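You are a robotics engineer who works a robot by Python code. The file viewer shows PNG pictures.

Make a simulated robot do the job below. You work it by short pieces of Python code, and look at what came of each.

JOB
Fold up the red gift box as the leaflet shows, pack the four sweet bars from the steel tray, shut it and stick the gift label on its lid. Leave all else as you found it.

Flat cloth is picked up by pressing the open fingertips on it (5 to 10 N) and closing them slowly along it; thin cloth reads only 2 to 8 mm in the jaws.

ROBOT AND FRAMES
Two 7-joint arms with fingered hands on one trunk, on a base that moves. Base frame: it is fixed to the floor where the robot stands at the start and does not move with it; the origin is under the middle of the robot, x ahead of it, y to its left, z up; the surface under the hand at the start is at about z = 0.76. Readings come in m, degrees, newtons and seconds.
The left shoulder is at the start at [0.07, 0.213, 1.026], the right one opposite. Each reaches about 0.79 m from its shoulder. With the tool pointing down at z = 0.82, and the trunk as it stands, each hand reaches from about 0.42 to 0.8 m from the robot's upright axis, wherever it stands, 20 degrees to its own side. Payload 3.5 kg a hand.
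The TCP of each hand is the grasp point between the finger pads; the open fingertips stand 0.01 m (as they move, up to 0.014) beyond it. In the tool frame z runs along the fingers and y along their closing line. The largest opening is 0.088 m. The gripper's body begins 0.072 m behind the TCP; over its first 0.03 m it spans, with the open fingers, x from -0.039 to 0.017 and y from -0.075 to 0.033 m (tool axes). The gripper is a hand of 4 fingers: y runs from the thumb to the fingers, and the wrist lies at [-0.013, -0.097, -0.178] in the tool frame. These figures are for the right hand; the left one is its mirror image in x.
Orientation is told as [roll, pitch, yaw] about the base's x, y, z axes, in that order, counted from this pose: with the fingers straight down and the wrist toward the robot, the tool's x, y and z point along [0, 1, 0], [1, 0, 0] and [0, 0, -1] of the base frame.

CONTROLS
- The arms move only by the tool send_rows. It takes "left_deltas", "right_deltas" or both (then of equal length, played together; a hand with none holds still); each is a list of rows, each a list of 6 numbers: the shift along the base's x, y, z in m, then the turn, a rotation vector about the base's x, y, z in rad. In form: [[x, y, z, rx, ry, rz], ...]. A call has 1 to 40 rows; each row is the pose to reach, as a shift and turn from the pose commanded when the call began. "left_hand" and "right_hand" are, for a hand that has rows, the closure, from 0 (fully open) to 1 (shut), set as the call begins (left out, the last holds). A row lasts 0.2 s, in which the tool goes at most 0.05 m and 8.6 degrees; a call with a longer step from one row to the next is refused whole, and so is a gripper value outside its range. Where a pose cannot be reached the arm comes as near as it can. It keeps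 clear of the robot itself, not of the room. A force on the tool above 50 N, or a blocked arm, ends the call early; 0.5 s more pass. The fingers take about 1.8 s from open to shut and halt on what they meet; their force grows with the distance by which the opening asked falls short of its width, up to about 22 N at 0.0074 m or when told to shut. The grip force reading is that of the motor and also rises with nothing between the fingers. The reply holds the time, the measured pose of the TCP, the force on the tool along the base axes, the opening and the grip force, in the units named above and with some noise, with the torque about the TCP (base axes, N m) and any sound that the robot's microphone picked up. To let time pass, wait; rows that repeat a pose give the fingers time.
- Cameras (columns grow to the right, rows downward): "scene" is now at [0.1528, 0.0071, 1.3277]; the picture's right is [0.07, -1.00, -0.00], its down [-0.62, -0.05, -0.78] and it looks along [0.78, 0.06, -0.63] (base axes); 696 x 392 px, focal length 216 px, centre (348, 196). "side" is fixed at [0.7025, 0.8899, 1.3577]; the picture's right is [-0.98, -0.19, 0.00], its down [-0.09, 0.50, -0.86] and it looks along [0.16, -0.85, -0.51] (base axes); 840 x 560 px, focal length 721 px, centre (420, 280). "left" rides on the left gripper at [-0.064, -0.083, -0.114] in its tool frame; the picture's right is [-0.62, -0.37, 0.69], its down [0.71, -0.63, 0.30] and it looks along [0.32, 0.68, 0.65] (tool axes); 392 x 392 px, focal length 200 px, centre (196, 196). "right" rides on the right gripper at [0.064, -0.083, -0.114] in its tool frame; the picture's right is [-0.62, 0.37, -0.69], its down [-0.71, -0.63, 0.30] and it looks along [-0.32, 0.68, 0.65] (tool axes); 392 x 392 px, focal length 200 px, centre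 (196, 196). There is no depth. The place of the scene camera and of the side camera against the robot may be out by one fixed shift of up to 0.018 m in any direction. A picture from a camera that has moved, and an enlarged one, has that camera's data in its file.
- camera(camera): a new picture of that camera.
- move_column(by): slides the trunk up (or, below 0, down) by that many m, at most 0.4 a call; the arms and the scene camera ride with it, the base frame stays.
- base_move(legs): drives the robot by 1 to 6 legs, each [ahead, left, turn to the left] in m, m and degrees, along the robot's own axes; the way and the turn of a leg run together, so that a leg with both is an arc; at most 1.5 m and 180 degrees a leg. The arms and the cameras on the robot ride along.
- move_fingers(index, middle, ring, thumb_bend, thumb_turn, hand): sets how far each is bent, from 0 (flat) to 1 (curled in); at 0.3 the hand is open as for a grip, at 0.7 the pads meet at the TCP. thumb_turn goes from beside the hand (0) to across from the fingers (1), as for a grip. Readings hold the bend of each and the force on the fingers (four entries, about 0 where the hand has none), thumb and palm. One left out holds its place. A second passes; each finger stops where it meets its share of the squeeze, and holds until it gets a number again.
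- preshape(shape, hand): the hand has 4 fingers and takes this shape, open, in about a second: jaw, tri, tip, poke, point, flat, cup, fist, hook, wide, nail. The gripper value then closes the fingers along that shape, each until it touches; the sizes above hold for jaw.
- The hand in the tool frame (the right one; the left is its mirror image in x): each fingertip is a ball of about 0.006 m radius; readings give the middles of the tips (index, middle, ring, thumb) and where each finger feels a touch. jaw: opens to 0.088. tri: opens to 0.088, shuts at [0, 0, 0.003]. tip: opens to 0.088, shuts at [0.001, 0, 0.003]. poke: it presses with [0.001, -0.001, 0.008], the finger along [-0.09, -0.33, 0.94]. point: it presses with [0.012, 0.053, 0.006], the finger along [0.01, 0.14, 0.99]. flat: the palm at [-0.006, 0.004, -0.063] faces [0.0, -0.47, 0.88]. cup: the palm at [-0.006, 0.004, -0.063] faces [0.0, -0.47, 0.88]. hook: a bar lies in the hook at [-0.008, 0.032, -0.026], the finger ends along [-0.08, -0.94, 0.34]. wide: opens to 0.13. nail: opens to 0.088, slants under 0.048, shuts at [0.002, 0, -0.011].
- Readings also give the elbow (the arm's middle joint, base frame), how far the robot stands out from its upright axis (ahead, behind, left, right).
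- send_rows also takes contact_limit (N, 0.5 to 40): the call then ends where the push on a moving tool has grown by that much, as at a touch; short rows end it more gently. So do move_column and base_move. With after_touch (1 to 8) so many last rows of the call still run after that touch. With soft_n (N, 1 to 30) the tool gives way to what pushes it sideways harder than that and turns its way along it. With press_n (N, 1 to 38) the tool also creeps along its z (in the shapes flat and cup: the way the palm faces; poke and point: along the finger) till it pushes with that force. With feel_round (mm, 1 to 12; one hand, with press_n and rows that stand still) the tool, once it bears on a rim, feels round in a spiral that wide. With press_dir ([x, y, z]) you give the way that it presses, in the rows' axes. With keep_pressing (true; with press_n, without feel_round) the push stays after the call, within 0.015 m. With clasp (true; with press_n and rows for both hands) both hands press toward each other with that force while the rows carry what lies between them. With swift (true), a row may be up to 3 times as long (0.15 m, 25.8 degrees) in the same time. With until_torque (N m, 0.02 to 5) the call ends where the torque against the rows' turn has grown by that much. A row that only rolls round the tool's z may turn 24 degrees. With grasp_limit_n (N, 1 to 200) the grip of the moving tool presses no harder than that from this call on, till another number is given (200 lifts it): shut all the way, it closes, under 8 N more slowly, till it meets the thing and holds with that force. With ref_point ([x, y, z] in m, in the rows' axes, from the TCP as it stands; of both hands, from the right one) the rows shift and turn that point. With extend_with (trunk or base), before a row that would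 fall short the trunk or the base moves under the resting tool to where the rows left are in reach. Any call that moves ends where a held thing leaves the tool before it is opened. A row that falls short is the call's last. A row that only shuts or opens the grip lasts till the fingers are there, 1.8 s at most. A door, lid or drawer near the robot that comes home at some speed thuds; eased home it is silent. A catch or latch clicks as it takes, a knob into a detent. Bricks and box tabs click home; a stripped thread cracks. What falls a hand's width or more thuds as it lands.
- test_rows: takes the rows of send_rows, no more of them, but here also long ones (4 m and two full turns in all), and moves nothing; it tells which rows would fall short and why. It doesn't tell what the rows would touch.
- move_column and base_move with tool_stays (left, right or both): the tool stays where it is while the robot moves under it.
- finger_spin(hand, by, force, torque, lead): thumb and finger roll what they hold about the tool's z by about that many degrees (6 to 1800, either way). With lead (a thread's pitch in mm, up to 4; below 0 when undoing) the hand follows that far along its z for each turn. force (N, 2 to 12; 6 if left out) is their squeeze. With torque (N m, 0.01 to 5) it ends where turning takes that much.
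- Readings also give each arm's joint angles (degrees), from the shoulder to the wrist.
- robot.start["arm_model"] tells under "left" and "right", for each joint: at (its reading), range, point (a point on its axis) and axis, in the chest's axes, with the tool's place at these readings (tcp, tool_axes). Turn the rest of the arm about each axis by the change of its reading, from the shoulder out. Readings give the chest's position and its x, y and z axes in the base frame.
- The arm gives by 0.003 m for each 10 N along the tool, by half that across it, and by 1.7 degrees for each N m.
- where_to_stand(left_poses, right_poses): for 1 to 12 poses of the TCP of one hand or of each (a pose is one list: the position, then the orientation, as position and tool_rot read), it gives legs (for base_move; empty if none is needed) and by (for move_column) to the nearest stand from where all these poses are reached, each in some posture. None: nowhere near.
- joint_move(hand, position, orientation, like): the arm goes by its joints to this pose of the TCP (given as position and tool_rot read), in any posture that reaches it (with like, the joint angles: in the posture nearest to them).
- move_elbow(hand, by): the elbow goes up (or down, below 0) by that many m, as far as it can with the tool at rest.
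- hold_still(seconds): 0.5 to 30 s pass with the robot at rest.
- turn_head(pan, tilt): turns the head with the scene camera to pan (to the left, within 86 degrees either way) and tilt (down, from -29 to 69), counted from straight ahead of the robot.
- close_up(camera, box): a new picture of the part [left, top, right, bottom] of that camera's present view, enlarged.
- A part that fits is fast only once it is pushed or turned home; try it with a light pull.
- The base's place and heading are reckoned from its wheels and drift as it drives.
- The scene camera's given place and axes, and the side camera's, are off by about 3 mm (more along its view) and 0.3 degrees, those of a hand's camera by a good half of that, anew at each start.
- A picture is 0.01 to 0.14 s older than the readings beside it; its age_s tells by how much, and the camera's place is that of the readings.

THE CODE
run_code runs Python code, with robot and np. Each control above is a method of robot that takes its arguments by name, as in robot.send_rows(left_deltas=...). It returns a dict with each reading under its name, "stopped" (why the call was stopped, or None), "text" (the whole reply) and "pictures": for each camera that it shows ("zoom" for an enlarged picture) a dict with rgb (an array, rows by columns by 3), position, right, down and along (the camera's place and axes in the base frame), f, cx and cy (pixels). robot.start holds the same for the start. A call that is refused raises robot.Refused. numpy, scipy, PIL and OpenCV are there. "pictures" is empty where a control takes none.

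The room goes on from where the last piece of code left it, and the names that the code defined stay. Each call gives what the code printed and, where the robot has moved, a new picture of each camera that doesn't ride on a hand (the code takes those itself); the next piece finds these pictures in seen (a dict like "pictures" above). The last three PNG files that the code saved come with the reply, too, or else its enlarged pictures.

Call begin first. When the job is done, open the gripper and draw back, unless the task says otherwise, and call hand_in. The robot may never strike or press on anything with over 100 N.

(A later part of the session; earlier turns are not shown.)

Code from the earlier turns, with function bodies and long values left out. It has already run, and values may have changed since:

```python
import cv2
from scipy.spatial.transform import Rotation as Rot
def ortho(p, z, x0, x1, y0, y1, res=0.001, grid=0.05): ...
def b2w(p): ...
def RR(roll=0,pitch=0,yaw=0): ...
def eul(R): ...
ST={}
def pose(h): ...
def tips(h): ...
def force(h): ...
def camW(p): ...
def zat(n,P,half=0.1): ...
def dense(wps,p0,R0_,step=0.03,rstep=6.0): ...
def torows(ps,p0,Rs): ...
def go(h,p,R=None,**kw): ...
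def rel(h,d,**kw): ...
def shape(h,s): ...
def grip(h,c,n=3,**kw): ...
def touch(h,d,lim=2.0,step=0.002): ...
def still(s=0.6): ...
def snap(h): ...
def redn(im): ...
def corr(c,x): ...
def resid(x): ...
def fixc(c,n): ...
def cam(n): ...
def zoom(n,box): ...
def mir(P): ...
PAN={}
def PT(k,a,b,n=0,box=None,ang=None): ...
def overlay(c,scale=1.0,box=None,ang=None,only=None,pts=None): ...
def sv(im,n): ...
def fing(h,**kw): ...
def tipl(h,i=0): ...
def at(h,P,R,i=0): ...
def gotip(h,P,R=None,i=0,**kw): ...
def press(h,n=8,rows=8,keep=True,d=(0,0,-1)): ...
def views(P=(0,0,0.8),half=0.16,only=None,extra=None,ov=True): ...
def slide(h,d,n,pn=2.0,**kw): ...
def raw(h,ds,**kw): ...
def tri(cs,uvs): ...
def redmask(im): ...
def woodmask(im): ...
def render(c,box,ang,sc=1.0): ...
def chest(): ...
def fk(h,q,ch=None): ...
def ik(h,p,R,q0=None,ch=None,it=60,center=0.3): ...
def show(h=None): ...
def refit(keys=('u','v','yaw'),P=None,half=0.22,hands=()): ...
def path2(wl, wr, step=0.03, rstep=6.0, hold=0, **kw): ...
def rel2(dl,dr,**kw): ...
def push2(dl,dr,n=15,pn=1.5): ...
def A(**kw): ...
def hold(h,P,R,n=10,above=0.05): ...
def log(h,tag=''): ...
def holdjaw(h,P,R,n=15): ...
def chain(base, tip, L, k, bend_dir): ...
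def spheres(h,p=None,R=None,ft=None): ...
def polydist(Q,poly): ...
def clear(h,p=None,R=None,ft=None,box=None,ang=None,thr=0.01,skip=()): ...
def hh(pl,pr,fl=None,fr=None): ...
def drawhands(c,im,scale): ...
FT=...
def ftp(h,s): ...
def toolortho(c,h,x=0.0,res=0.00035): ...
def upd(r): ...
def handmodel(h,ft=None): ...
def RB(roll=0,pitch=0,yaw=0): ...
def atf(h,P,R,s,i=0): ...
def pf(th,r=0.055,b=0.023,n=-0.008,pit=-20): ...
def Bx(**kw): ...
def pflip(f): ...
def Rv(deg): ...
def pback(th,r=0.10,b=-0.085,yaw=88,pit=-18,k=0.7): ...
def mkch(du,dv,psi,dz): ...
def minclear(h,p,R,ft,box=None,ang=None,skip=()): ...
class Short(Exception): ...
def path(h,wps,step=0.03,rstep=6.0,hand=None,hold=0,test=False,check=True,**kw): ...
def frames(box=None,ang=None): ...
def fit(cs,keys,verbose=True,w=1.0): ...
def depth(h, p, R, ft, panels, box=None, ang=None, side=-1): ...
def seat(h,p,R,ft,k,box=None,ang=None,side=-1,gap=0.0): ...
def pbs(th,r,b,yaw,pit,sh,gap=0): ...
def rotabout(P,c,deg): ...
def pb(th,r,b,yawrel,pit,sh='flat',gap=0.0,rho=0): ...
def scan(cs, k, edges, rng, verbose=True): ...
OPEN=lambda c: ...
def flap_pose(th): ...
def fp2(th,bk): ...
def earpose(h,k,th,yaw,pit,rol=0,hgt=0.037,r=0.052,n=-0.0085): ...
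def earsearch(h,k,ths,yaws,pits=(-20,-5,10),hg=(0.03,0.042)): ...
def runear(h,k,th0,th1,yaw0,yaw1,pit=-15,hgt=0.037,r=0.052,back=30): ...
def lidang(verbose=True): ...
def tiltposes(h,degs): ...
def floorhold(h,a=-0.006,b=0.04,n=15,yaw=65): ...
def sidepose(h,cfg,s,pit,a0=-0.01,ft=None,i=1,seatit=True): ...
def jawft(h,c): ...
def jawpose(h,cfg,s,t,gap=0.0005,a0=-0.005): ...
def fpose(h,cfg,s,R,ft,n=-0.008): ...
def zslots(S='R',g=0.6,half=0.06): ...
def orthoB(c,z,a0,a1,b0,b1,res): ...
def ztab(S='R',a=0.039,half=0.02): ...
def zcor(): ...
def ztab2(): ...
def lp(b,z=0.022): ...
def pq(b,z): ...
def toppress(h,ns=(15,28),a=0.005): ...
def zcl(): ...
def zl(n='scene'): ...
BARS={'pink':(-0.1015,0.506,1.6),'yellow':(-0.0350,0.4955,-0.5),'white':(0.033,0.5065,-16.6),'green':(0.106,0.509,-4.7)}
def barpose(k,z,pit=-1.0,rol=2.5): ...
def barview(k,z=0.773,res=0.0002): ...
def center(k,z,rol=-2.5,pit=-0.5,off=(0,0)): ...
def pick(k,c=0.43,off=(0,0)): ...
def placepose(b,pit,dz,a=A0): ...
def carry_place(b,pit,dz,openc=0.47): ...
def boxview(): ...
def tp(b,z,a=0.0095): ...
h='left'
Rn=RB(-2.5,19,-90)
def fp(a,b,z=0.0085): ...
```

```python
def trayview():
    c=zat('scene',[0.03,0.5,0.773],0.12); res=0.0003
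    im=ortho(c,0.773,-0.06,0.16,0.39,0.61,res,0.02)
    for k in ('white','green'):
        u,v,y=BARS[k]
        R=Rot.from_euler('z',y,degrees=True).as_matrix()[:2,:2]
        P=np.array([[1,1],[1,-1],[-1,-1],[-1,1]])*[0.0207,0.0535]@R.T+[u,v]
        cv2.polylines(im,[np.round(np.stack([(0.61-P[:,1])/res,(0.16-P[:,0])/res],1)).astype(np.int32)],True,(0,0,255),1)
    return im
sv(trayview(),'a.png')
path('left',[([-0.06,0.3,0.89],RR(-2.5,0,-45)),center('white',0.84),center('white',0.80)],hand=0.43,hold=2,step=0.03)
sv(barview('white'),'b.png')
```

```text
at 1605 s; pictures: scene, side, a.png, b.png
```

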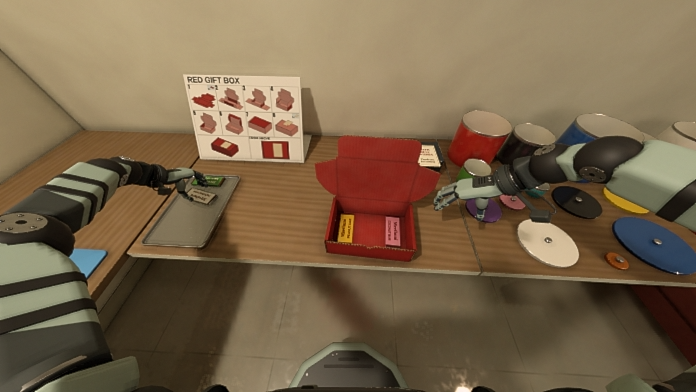

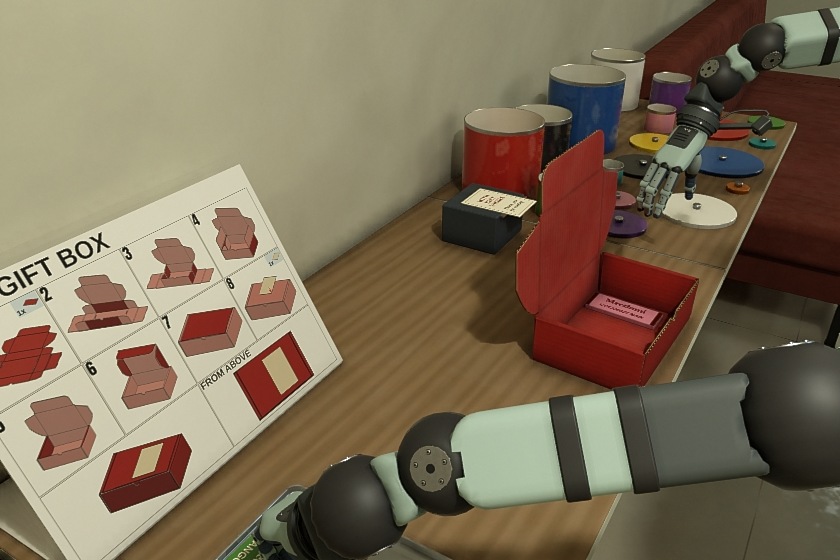

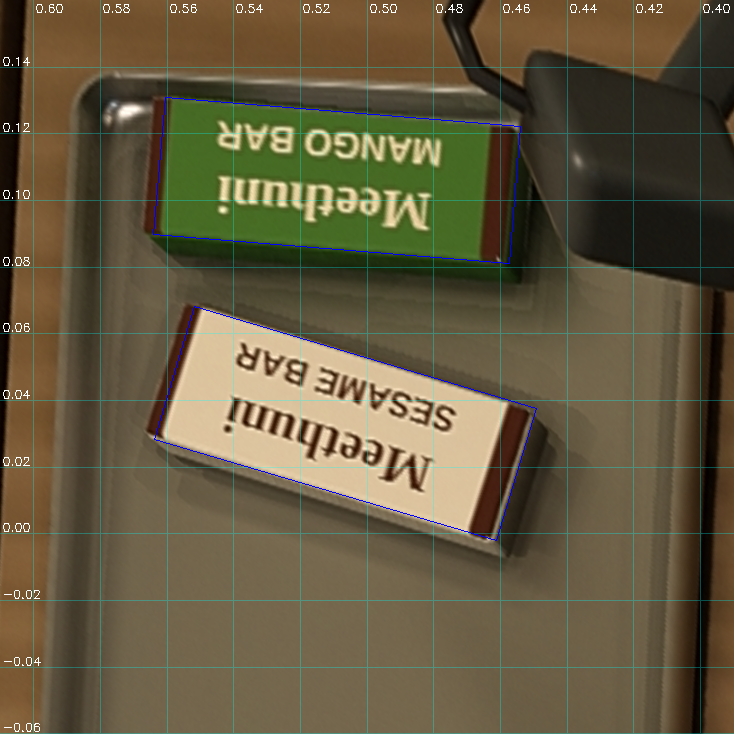

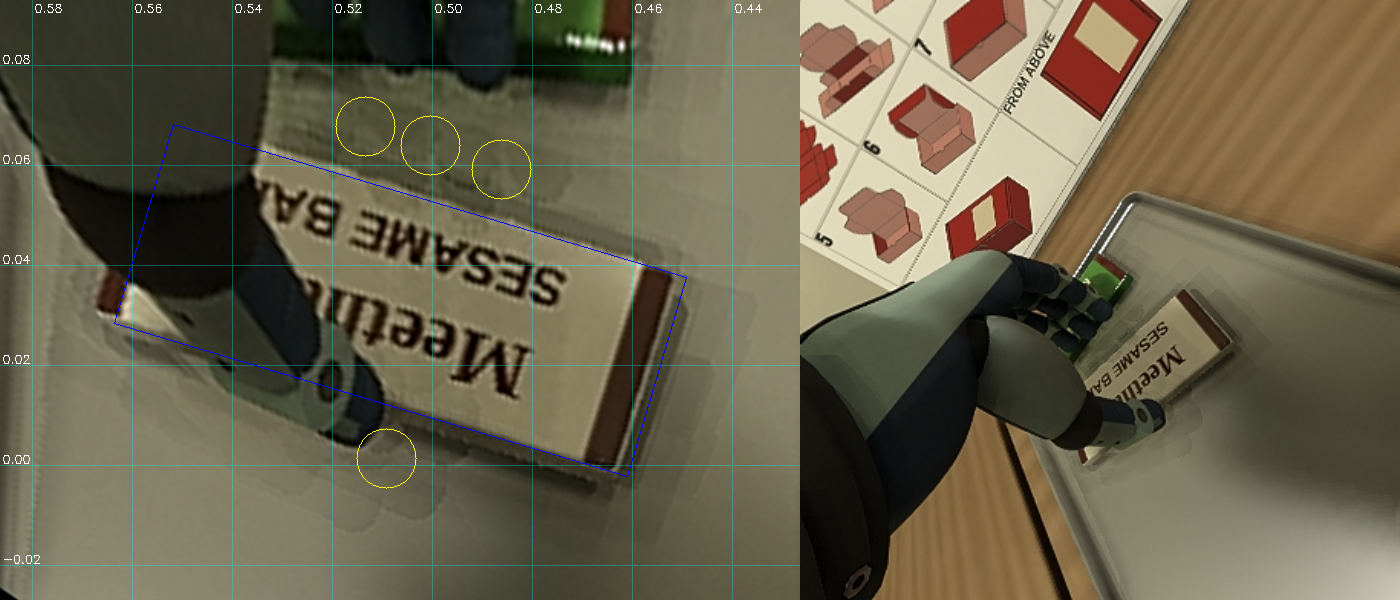

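```python
ok=pick('white',off=(0.0005,0.002))
im1=cv2.resize(cam('left')['rgb'],(600,600))
if ok and 0.030<ST['left_gripper_width']<0.045:
    pl=carry_place(-0.0235,-12,0.001)
    rel('left',[0,0.02,0.075])
    path('left',[([-0.09,0.12,0.92],RR(-2.5,0,-85))])
boxview(); sv(im1,'c.png')
```

```text
tips [[0.0596, 0.4929, 0.782], [0.0644, 0.5071, 0.7818], [0.0681, 0.52, 0.7837], [0.0018, 0.5156, 0.7826]]
stopped: stopped in row 13 (left hand): the force on the tool changed by as much as was asked; the 
down [0.7717 0.7713 0.7734 0.7727] [0.0, 0.8, 0.0, 0.0, 0.0, 0.0]
grip 0.038 [3.2, 1.2, 1.2, 0.0, 5.7, 0.1]
lift 0.038 [3.0, 1.2, 1.4, 0.1, 5.7, 0.0] [ 0.5 -0.6 -0.4]
clear {'floor': ('t3', 2), 'table': ('t3', 6)}
held 0.037 [3.2, 1.9, 0.4, 0.0, 5.4, 0.1]
stopped: stopped in row 7 (left hand): the held thing left the tool; the commanded pose is now the 
down F [-0.3  0.1  0.6] ff [0.0, 0.0, 0.1, 0.0, 0.1, 0.0] hold [-0.2 -0.4  0.1]
[[-0.1086, -0.0966, 0.7811], [-0.0947, -0.1013, 0.7812], [-0.0811, -0.1049, 0.7834], [-0.1011, -0.069, 0.7762]]
open F [ 0.6 -0.2 -0.1] ff [0.0, 0.0, 0.0, 0.1, 0.1, 0.1] hold [-0.6 -0.3 -0.2]
at 1632 s; pictures: scene, side, a.png, b.png, c.png
```

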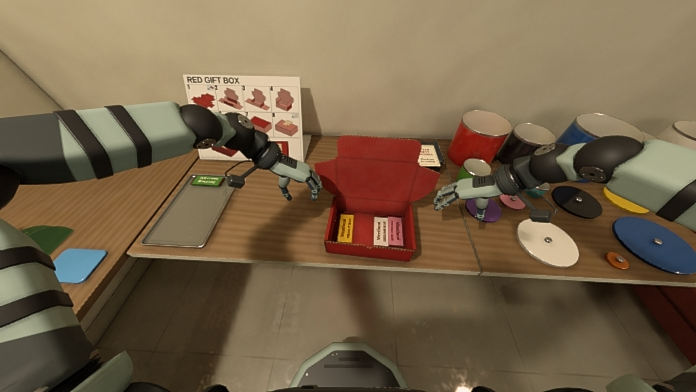

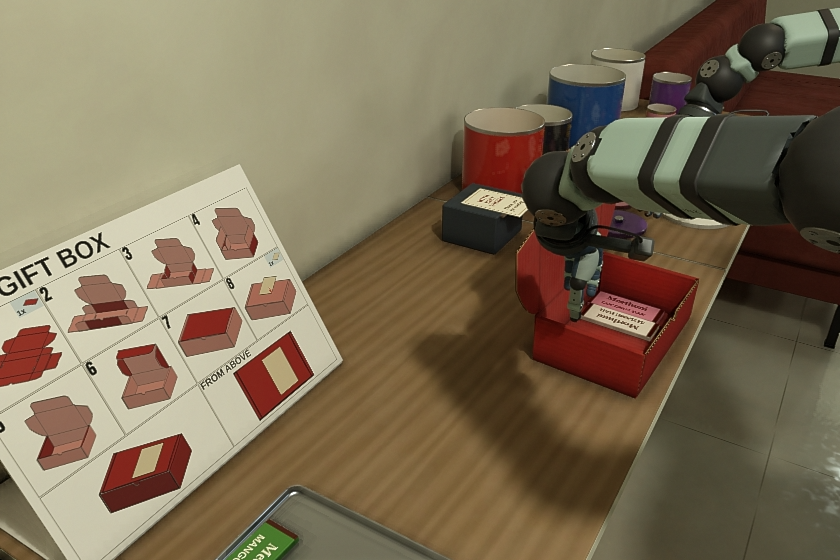

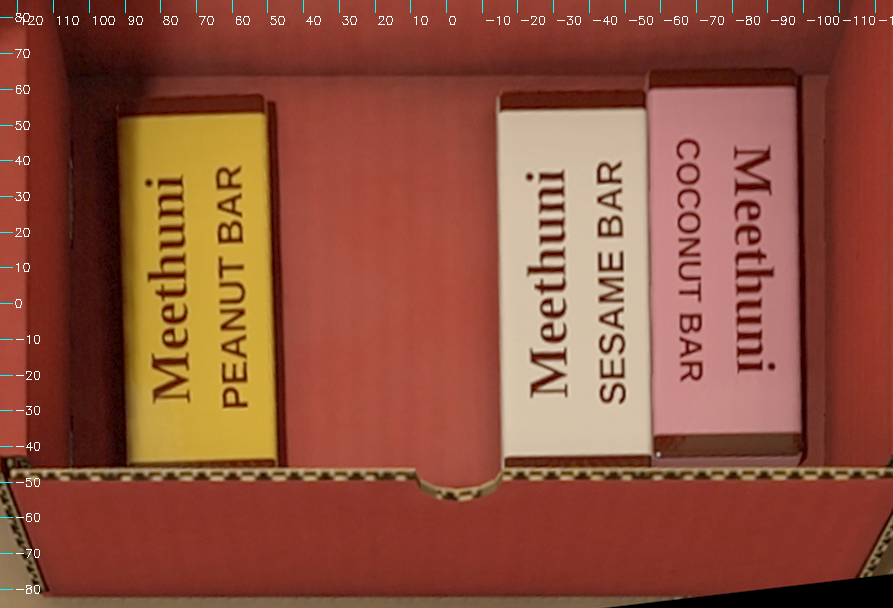

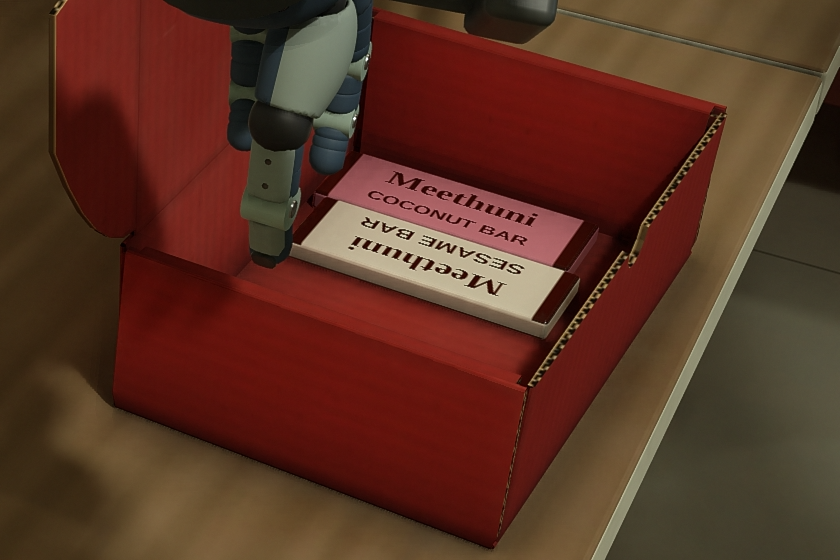

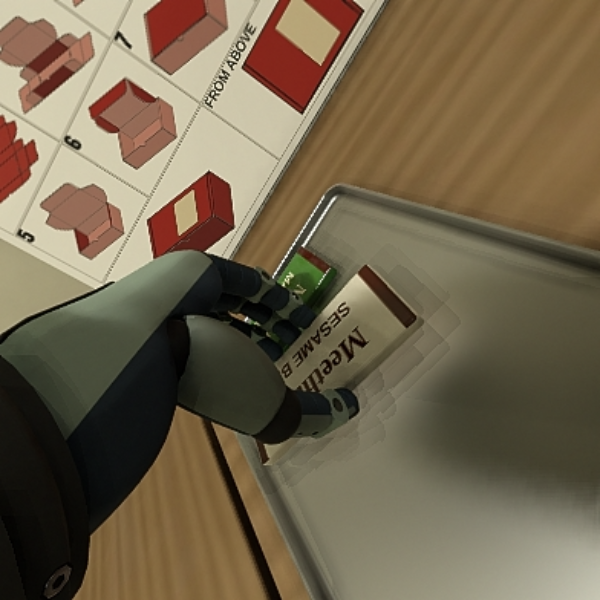

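```python
h='left'
u,v,y=BARS['green']
for pit in (-10,-20,-30):
    R=RR(0,pit,10)
    ps=atf(h,[u-0.003,v+0.001,0.779],R,'point',0)
    print(pit,ik(h,*ps)[1:],clear(h,*ps,ftp(h,'point'),thr=0.04),[(ps[0]+R@np.array(t)).round(3).tolist() for t in ftp(h,'point')])
```

```text
-10 (np.float64(1.9229626863835638e-16), np.float64(4.4433283863771366e-14), np.float64(62.010449745807776)) {'table': ('i3', 14)} [[0.103, 0.51, 0.779], [0.033, 0.517, 0.816], [0.028, 0.53, 0.818], [0.073, 0.501, 0.796]]
-20 (np.float64(1.1188630228279524e-16), np.float64(2.250343199078464e-14), np.float64(65.3964604729537)) {'table': ('i3', 14)} [[0.103, 0.51, 0.779], [0.028, 0.517, 0.804], [0.022, 0.529, 0.805], [0.07, 0.501, 0.79]]
-30 (np.float64(2.55987824628e-16), np.float64(2.4517047058556613e-14), np.float64(67.21738194454505)) {'table': ('t2', 8)} [[0.103, 0.51, 0.779], [0.025, 0.516, 0.791], [0.019, 0.529, 0.792], [0.069, 0.5, 0.784]]
at 1632 s; pictures: none, as the robot has not moved
```

```python
h='left'
R=RR(0,-8,5)
path(h,[([-0.06,0.3,0.89],RR(-2.5,0,-45)),([0.0,0.5,0.86],R)])
shape(h,'point'); still(1.0)
path(h,[at(h,[u-0.003,v+0.001,0.81],R,0),at(h,[u-0.003,v+0.001,0.787],R,0)],step=0.015,hold=2)
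touch(h,[0,0,-0.012],1.8,0.001); print(tips(h)[0].round(4),ST['left_finger forces'],force(h).round(1))
if tips(h)[0][2]<0.783:
    slide(h,[-0.055,-0.004,0],22,2.0); print(tips(h)[0].round(4),ST['left_finger forces'],force(h).round(1))
    raw(h,[[0,0,0.004*i] for i in range(1,11)])
    path(h,[([-0.06,0.33,0.89],RR(-2.5,0,-45)),([-0.09,0.16,0.92],RR(-2.5,0,-85))])
    shape(h,'jaw'); grip(h,0.43,6)
sv(trayview(),'a.png')
```

```text
stopped: stopped in row 12 (left hand): the force on the tool changed by as much as was asked; the 
[0.1054 0.5055 0.7785] [1.8, 0.0, 0.0, 0.1, 0.0, 0.0] [-1.4 -0.3  1.7]
[0.0491 0.5035 0.7781] [1.6, 0.0, 0.0, 0.1, 0.0, 0.0] [1.  0.2 1.4]
at 1659 s; pictures: scene, side, a.png
```

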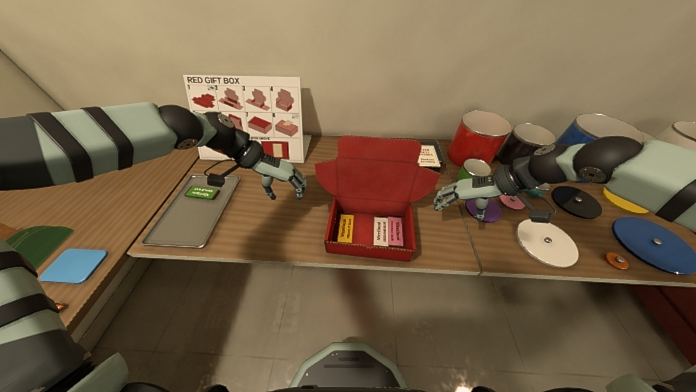

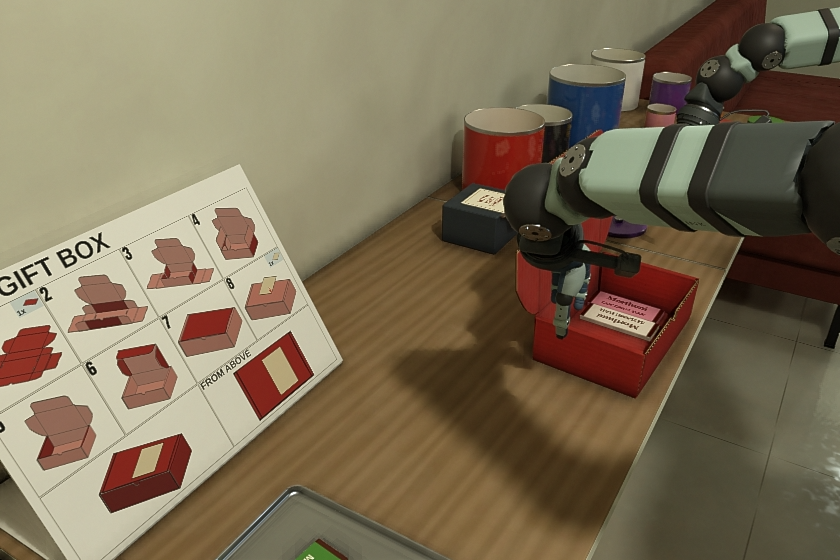

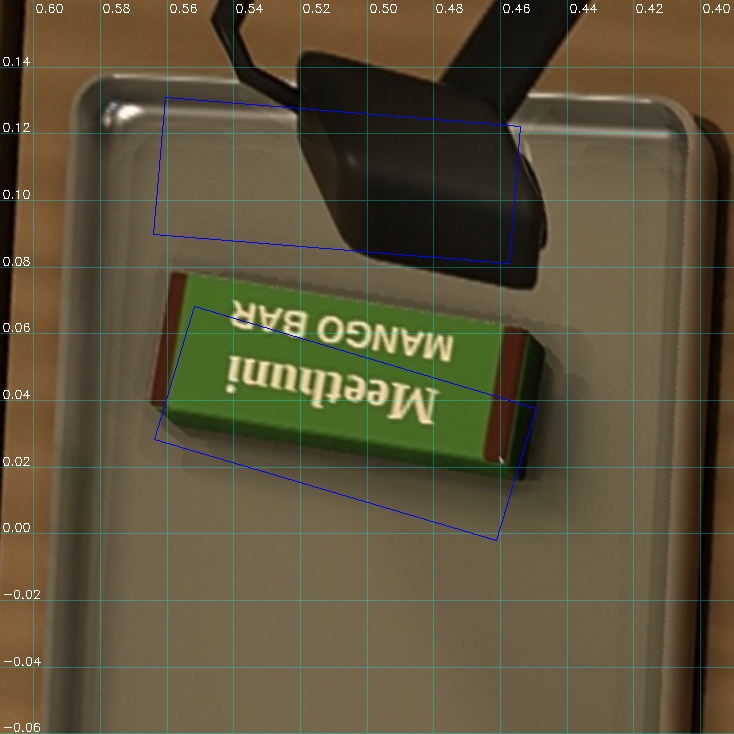

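```python
BARS['green']=(0.050,0.5095,-8.9)
path('left',[([-0.06,0.3,0.89],RR(-2.5,0,-45)),center('green',0.84),center('green',0.80)],hand=0.43,hold=2,step=0.03)
sv(barview('green'),'b.png')
```

```text
at 1664 s; pictures: scene, side, b.png
```

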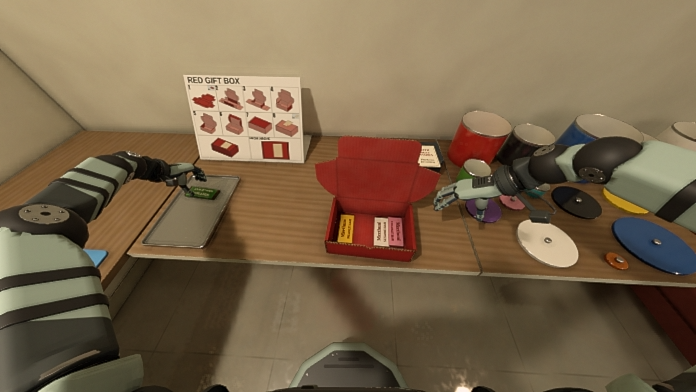

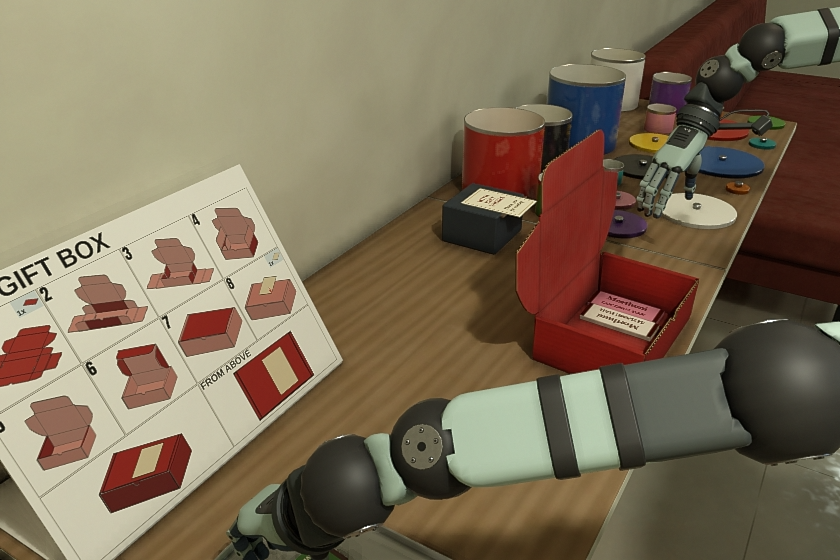

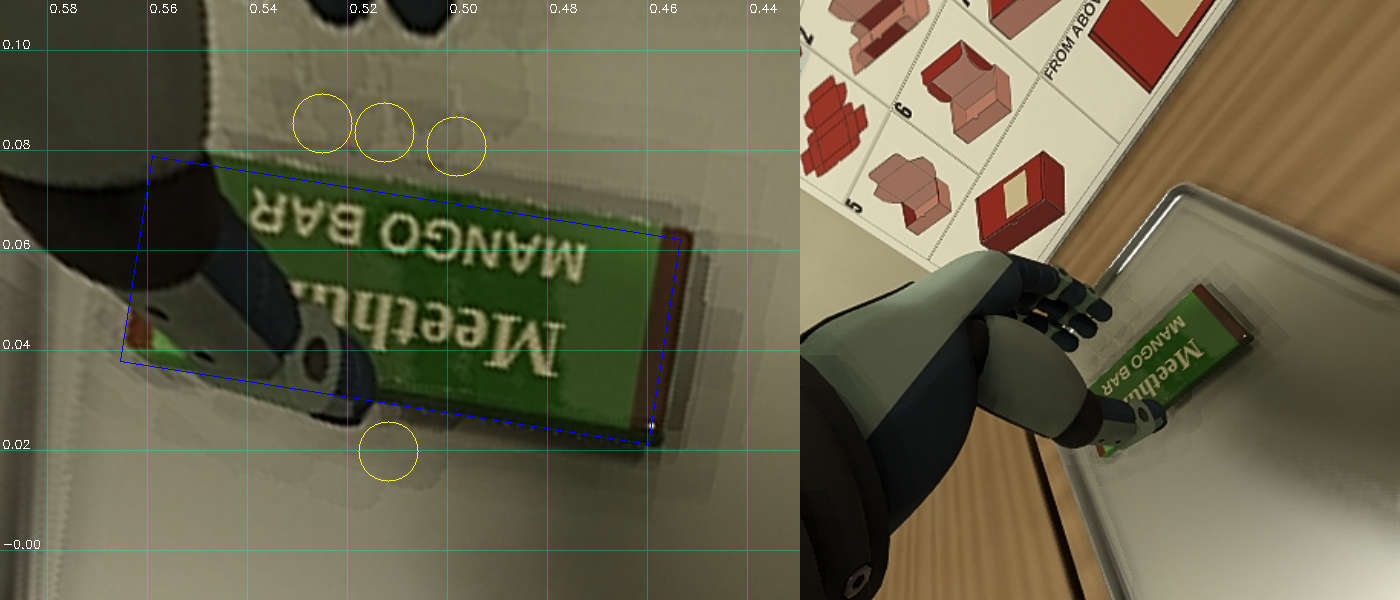

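```python
def pick2(k,c=0.43,off=(0,0)):
    h='left'
    path(h,[center(k,0.79,off=off)],hand=c,hold=3,step=0.02)
    path(h,[center(k,0.780,off=off)],hold=2,step=0.004)
    touch(h,[0,0,-0.02],3,0.001); zt=tips(h)[:,2]; print('down',zt.round(4),ST['left_finger forces'])
    if zt.min()>0.7735: print('landed high'); return False
    grip(h,0.75,5,grasp_limit_n=6); still(0.6); print('grip',ST['left_gripper_width'],ST['left_finger forces'],tips(h)[:,2].round(4))
    raw(h,[[0,0,0.003*i] for i in range(1,9)]); print('lift',ST['left_gripper_width'],ST['left_finger forces'],force(h).round(1))
    return True
ok=pick2('green',off=(0.0015,-0.001))
im1=cv2.resize(cam('left')['rgb'],(600,600)); sv(im1,'c.png')
if ok and 0.0365<ST['left_gripper_width']<0.045:
    pl=carry_place(0.0235,10,0.001,openc=0.5)
    rel('left',[0,0.0,0.075])
    path('left',[([-0.09,0.12,0.92],RR(-2.5,0,-85))])
    boxview()
```

```text
stopped: stopped in row 13 (left hand): the force on the tool changed by as much as was asked; the 
down [0.7707 0.771  0.7739 0.7712] [0.0, 0.7, 0.0, 0.0, 0.0, 0.1]
grip 0.0378 [3.6, 1.3, 1.0, 0.0, 5.7, 0.0] [0.7712 0.7709 0.7736 0.7718]
lift 0.0377 [3.4, 1.2, 1.4, 0.0, 5.9, 0.0] [ 0.7 -0.3 -0.3]
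clear {'floor': ('m3', 2), 'table': ('m3', 6)}
held 0.0376 [3.4, 1.4, 0.9, 0.0, 5.6, 0.0]
down F [ 0.5  0.6 -0.3] ff [3.6, 1.7, 0.7, 0.1, 5.8, 0.0] hold [ 0.1 -0.1 -0.2]
[[-0.1025, -0.0588, 0.7722], [-0.0886, -0.0617, 0.7712], [-0.0751, -0.0636, 0.7737], [-0.0924, -0.0114, 0.7803]]
open F [-0.5  0.5  0.2] ff [0.1, 0.6, 0.1, 0.0, 0.0, 0.1] hold [-0.2 -0.6 -0.1]
at 1690 s; pictures: scene, side, c.png, a.png, b.png
```

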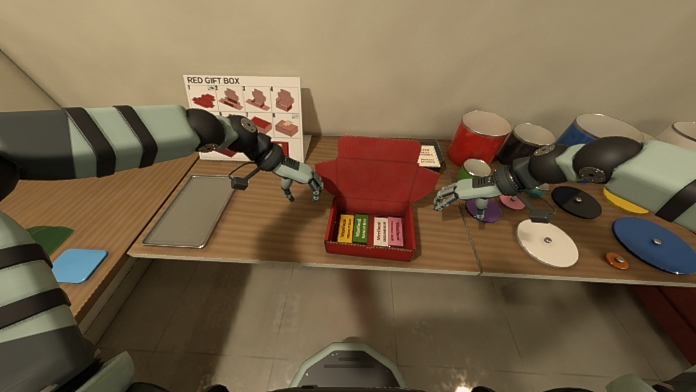

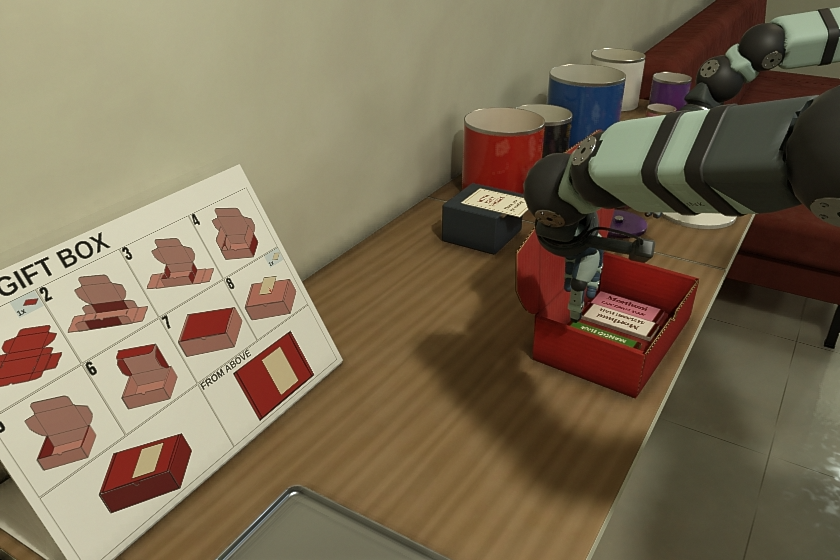

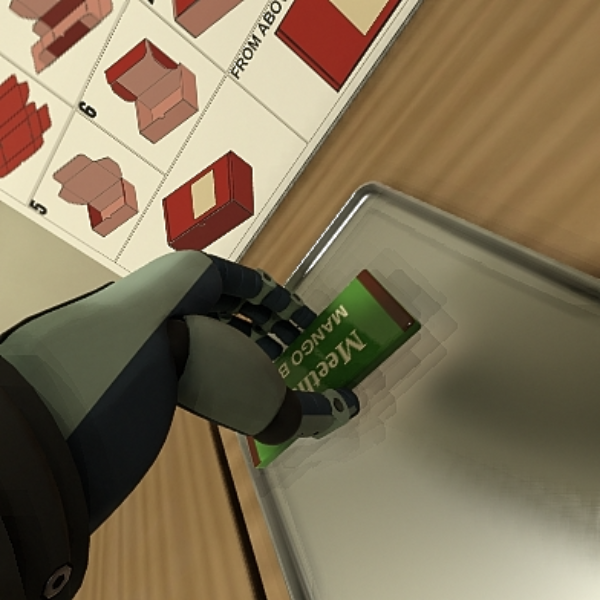

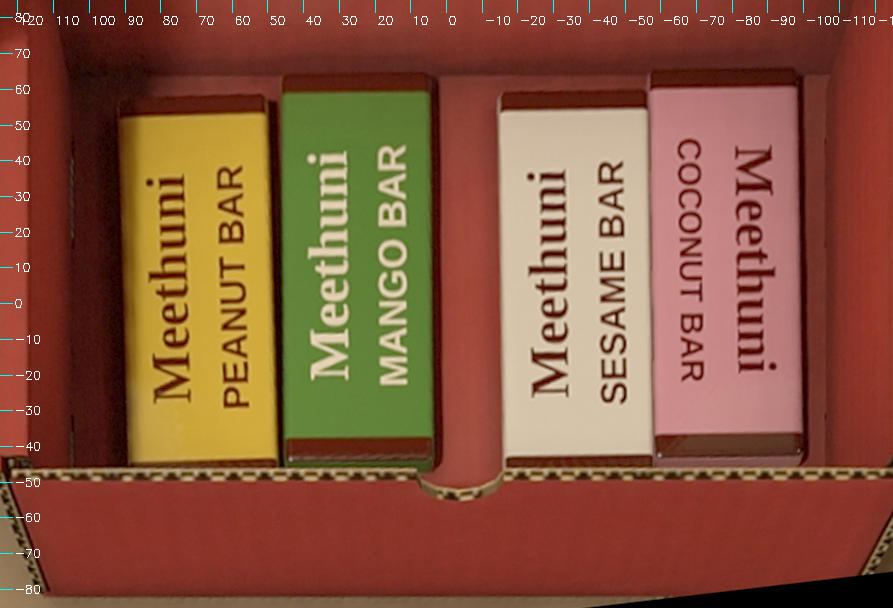

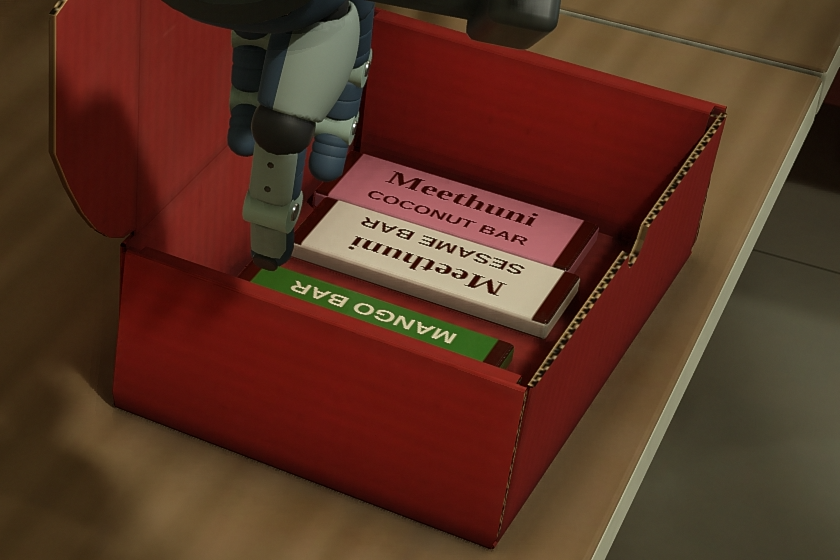

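```python
h='left'
R=RB(0,-8,-90)
shape(h,'point'); still(1.0)
ps=at(h,PT('floor',0.008,-0.072,0.017),R,0)
print(clear(h,*ps,ftp(h,'point'),thr=0.03))
path(h,[at(h,PT('floor',0.0,-0.05,0.14),R,0),at(h,PT('floor',0.008,-0.072,0.06),R,0),at(h,PT('floor',0.008,-0.072,0.023),R,0)],step=0.015,hold=2)
touch(h,[0,0,-0.012],1.8,0.001); print(tips(h)[0].round(4),ST['left_finger forces'],force(h).round(1))
if tips(h)[0][2]<0.783:
    d=PT('floor',0,0.008,0)-PT('floor',0,0,0)
    slide(h,d,8,2.0); print(tips(h)[0].round(4),ST['left_finger forces'],force(h).round(1))
raw(h,[[0,0,0.004*i] for i in range(1,6)])
path(h,[at(h,PT('floor',0.0,-0.05,0.14),R,0),([-0.09,0.16,0.92],RR(-2.5,0,-85))])
boxview()
c=zoom('scene',[185,72,305,165]); sv(c['rgb'],'c.png')
```

```text
{'floor': ('i3', 12), 'B': ('palm', 23), 'IR': ('i3', 28), 'lid': ('wrist', 11), 'T': ('wrist', 26), 'fL': ('wrist', 11), 'table': ('i3', 16)}
stopped: stopped in row 12 (left hand): the force on the tool changed by as much as was asked; the 
[-0.1021 -0.1294  0.7773] [0.3, 0.0, 0.0, 0.1, 0.0, 0.0] [-0.1 -0.   0.7]
[-0.0989 -0.1217  0.7759] [2.5, 0.1, 0.0, 0.0, 0.1, 0.0] [-0.6 -0.9  2.8]
at 1708 s; pictures: scene, side, a.png, b.png, c.png
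```

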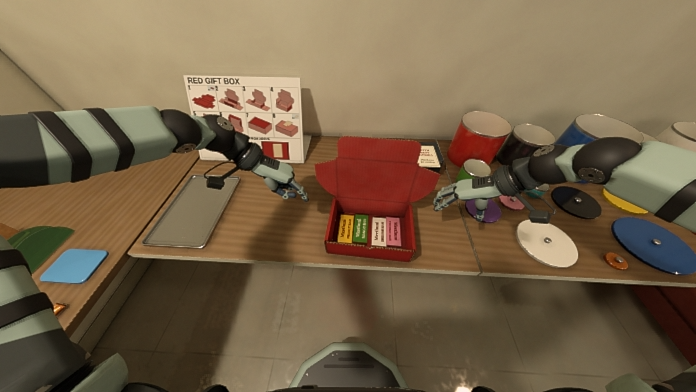

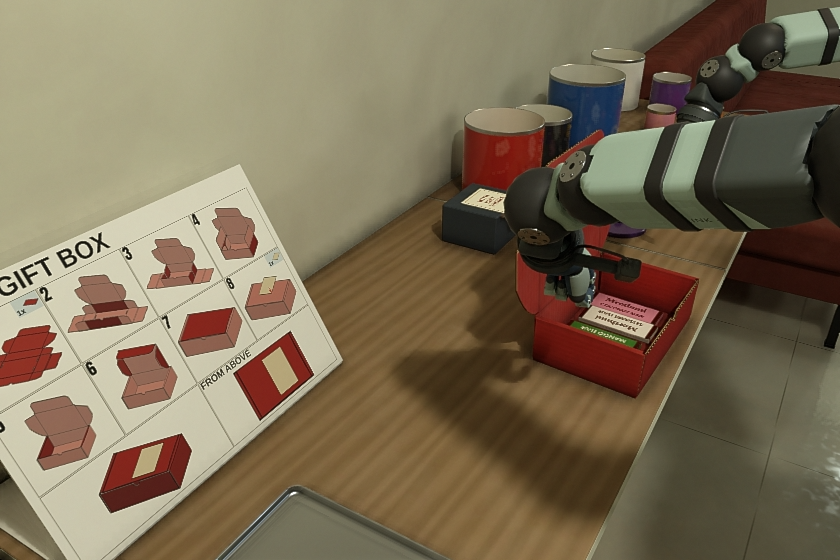

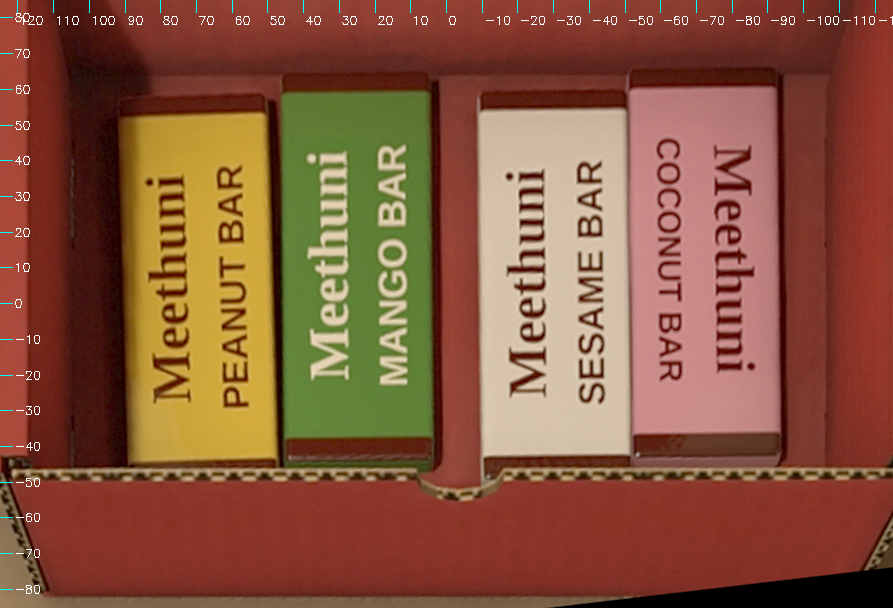

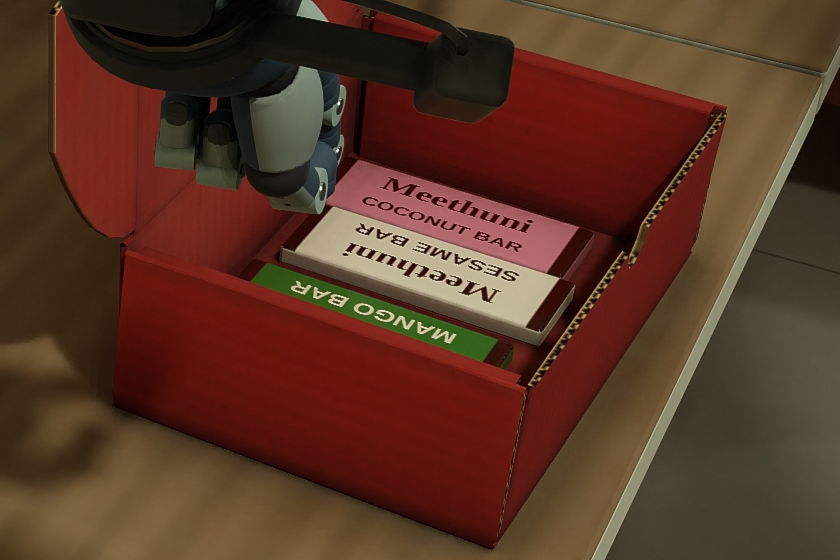

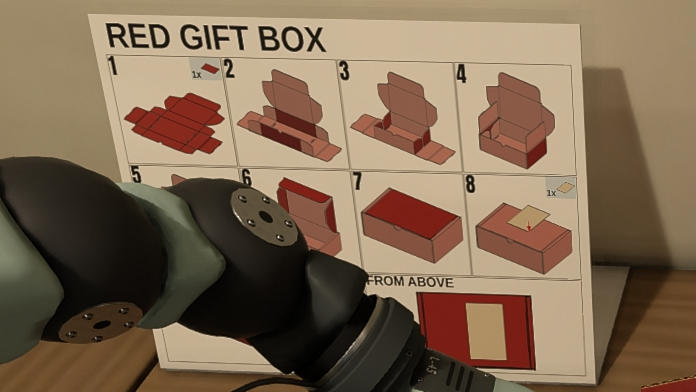

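```python
print(FT); print(PAN)
shape('left','jaw')
path('left',[([-0.12,0.22,0.88],RR(0,0,-70))])
c=zoom('scene',[185,72,305,165]); sv(c['rgb'],'c.png')
views([-0.05,-0.05,0.9],0.2)
```

```text
{'point': [[0.0116, 0.0541, -0.0009], [-0.0079, -0.006, -0.0491], [-0.0213, -0.0083, -0.0518], [0.0151, 0.026, -0.0227]], 'jaw': [[0.005, 0.049, 0.002], [-0.009, 0.05, 0.003], [-0.023, 0.05, 0], [0, -0.05, 0.001]], 'shut': [[0.005, 0.007, 0.003], [-0.009, 0.007, 0.003], [-0.023, 0.007, 0], [0, -0.008, 0.003]], 'nail': [[0.001, 0.026, -0.0108], [-0.0079, -0.0026, -0.0392], [-0.0208, -0.006, -0.0458], [0.0006, -0.0265, -0.0112]], 'flat': [[0.0102, 0.0812, -0.0214], [-0.009, 0.0889, -0.0155], [-0.0271, 0.0822, -0.0195], [0.0331, 0.0478, -0.0393]], 'stick': [[0.0102, 0.0812, -0.0214], [-0.009, 0.0889, -0.0155], [-0.0271, 0.0822, -0.0195], [0.0, -0.004, 0.001]]}
{'floor': (None, None, None, [(-0.075, -0.1155), (0.075, -0.1155), (0.075, 0.1155), (-0.075, 0.1155)]), 'F': ('floor', (-0.075, 0), (-1, 0), [(-0.075, -0.1135), (-0.14350000000000002, -0.1135), (-0.14350000000000002, 0.1135), (-0.075, 0.1135)]), 'B': ('floor', (0.075, 0), (1, 0), [(0.075, -0.1135), (0.14250000000000002, -0.1135), (0.14250000000000002, 0.1135), (0.075, 0.1135)]), 'eBL': ('B', (0, 0.1135), (0, 1), [(0.077, 0.1135), (0.077, 0.177), (0.081, 0.182), (0.125, 0.182), (0.137, 0.157), (0.14100000000000001, 0.1135)]), 'eFL': ('F', (0, 0.1135), (0, 1), [(-0.077, 0.1135), (-0.077, 0.177), (-0.081, 0.182), (-0.125, 0.182), (-0.137, 0.157), (-0.14100000000000001, 0.1135)]), 'SL': ('floor', (0, 0.1155), (0, 1), [(-0.075, 0.1155), (-0.075, 0.1845), (0.075, 0.1845), (0.075, 0.1155)]), 'PL': ('SL', (0, 0.1845), (0, 1), [(-0.0715, 0.1845), (-0.0715, 0.1915), (0.0715, 0.1915), (0.0715, 0.1845)]), 'IL': ('PL', (0, 0.1915), (0, 1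), [(-0.0715, 0.1915), (-0.0685, 0.258), (0.0685, 0.258), (0.0715, 0.1915)]), 'eBR': ('B', (0, -0.1135), (0, -1), [(0.077, -0.1135), (0.077, -0.177), (0.081, -0.182), (0.125, -0.182), (0.137, -0.157), (0.14100000000000001, -0.1135)]), 'eFR': ('F', (0, -0.1135), (0, -1), [(-0.077, -0.1135), (-0.077, -0.177), (-0.081, -0.182), (-0.125, -0.182), (-0.137, -0.157), (-0.14100000000000001, -0.1135)]), 'SR': ('floor', (0, -0.1155), (0, -1), [(-0.075, -0.1155), (-0.075, -0.1845), (0.075, -0.1845), (0.075, -0.1155)]), 'PR': ('SR', (0, -0.1845), (0, -1), [(-0.0715, -0.1845), (-0.0715, -0.1915), (0.0715, -0.1915), (0.0715, -0.1845)]), 'IR': ('PR', (0, -0.1915), (0, -1), [(-0.0715, -0.1915), (-0.0685, -0.258), (0.0685, -0.258), (0.0715, -0.1915)]), 'lid': ('B', (0.14250000000000002, 0), (1, 0), [(0.14250000000000002, -0.1045), (0.28650000000000003, -0.1045), (0.28650000000000003, 0.1045), (0.14250000000000002, 0.1045)]), 'T': ('lid', (0.28650000000000003, 0), (1, 0), [(0.28650000000000003, -0.1), (0.337, -0.1), (0.35000000000000003, -0.087), (0.35000000000000003, 0.087), (0.337, 0.1), (0.28650000000000003, 0.1)]), 'fL': ('lid', (0, 0.1045), (0, 1), [(0.14450000000000002, 0.1045), (0.14850000000000002, 0.12), (0.1605, 0.135), (0.18250000000000002, 0.152), (0.20550000000000002, 0.164), (0.2605, 0.164), (0.2805, 0.1045)]), 'fR': ('lid', (0, -0.1045), (0, -1), [(0.14450000000000002, -0.1045), (0.14850000000000002, -0.12), (0.1605, -0.135), (0.18250000000000002, -0.152), (0.20550000000000002, -0.164), (0.2605, -0.164), (0.2805, -0.1045)])}
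at 1710 s; pictures: scene, side, c.png, a.png, b.png
```

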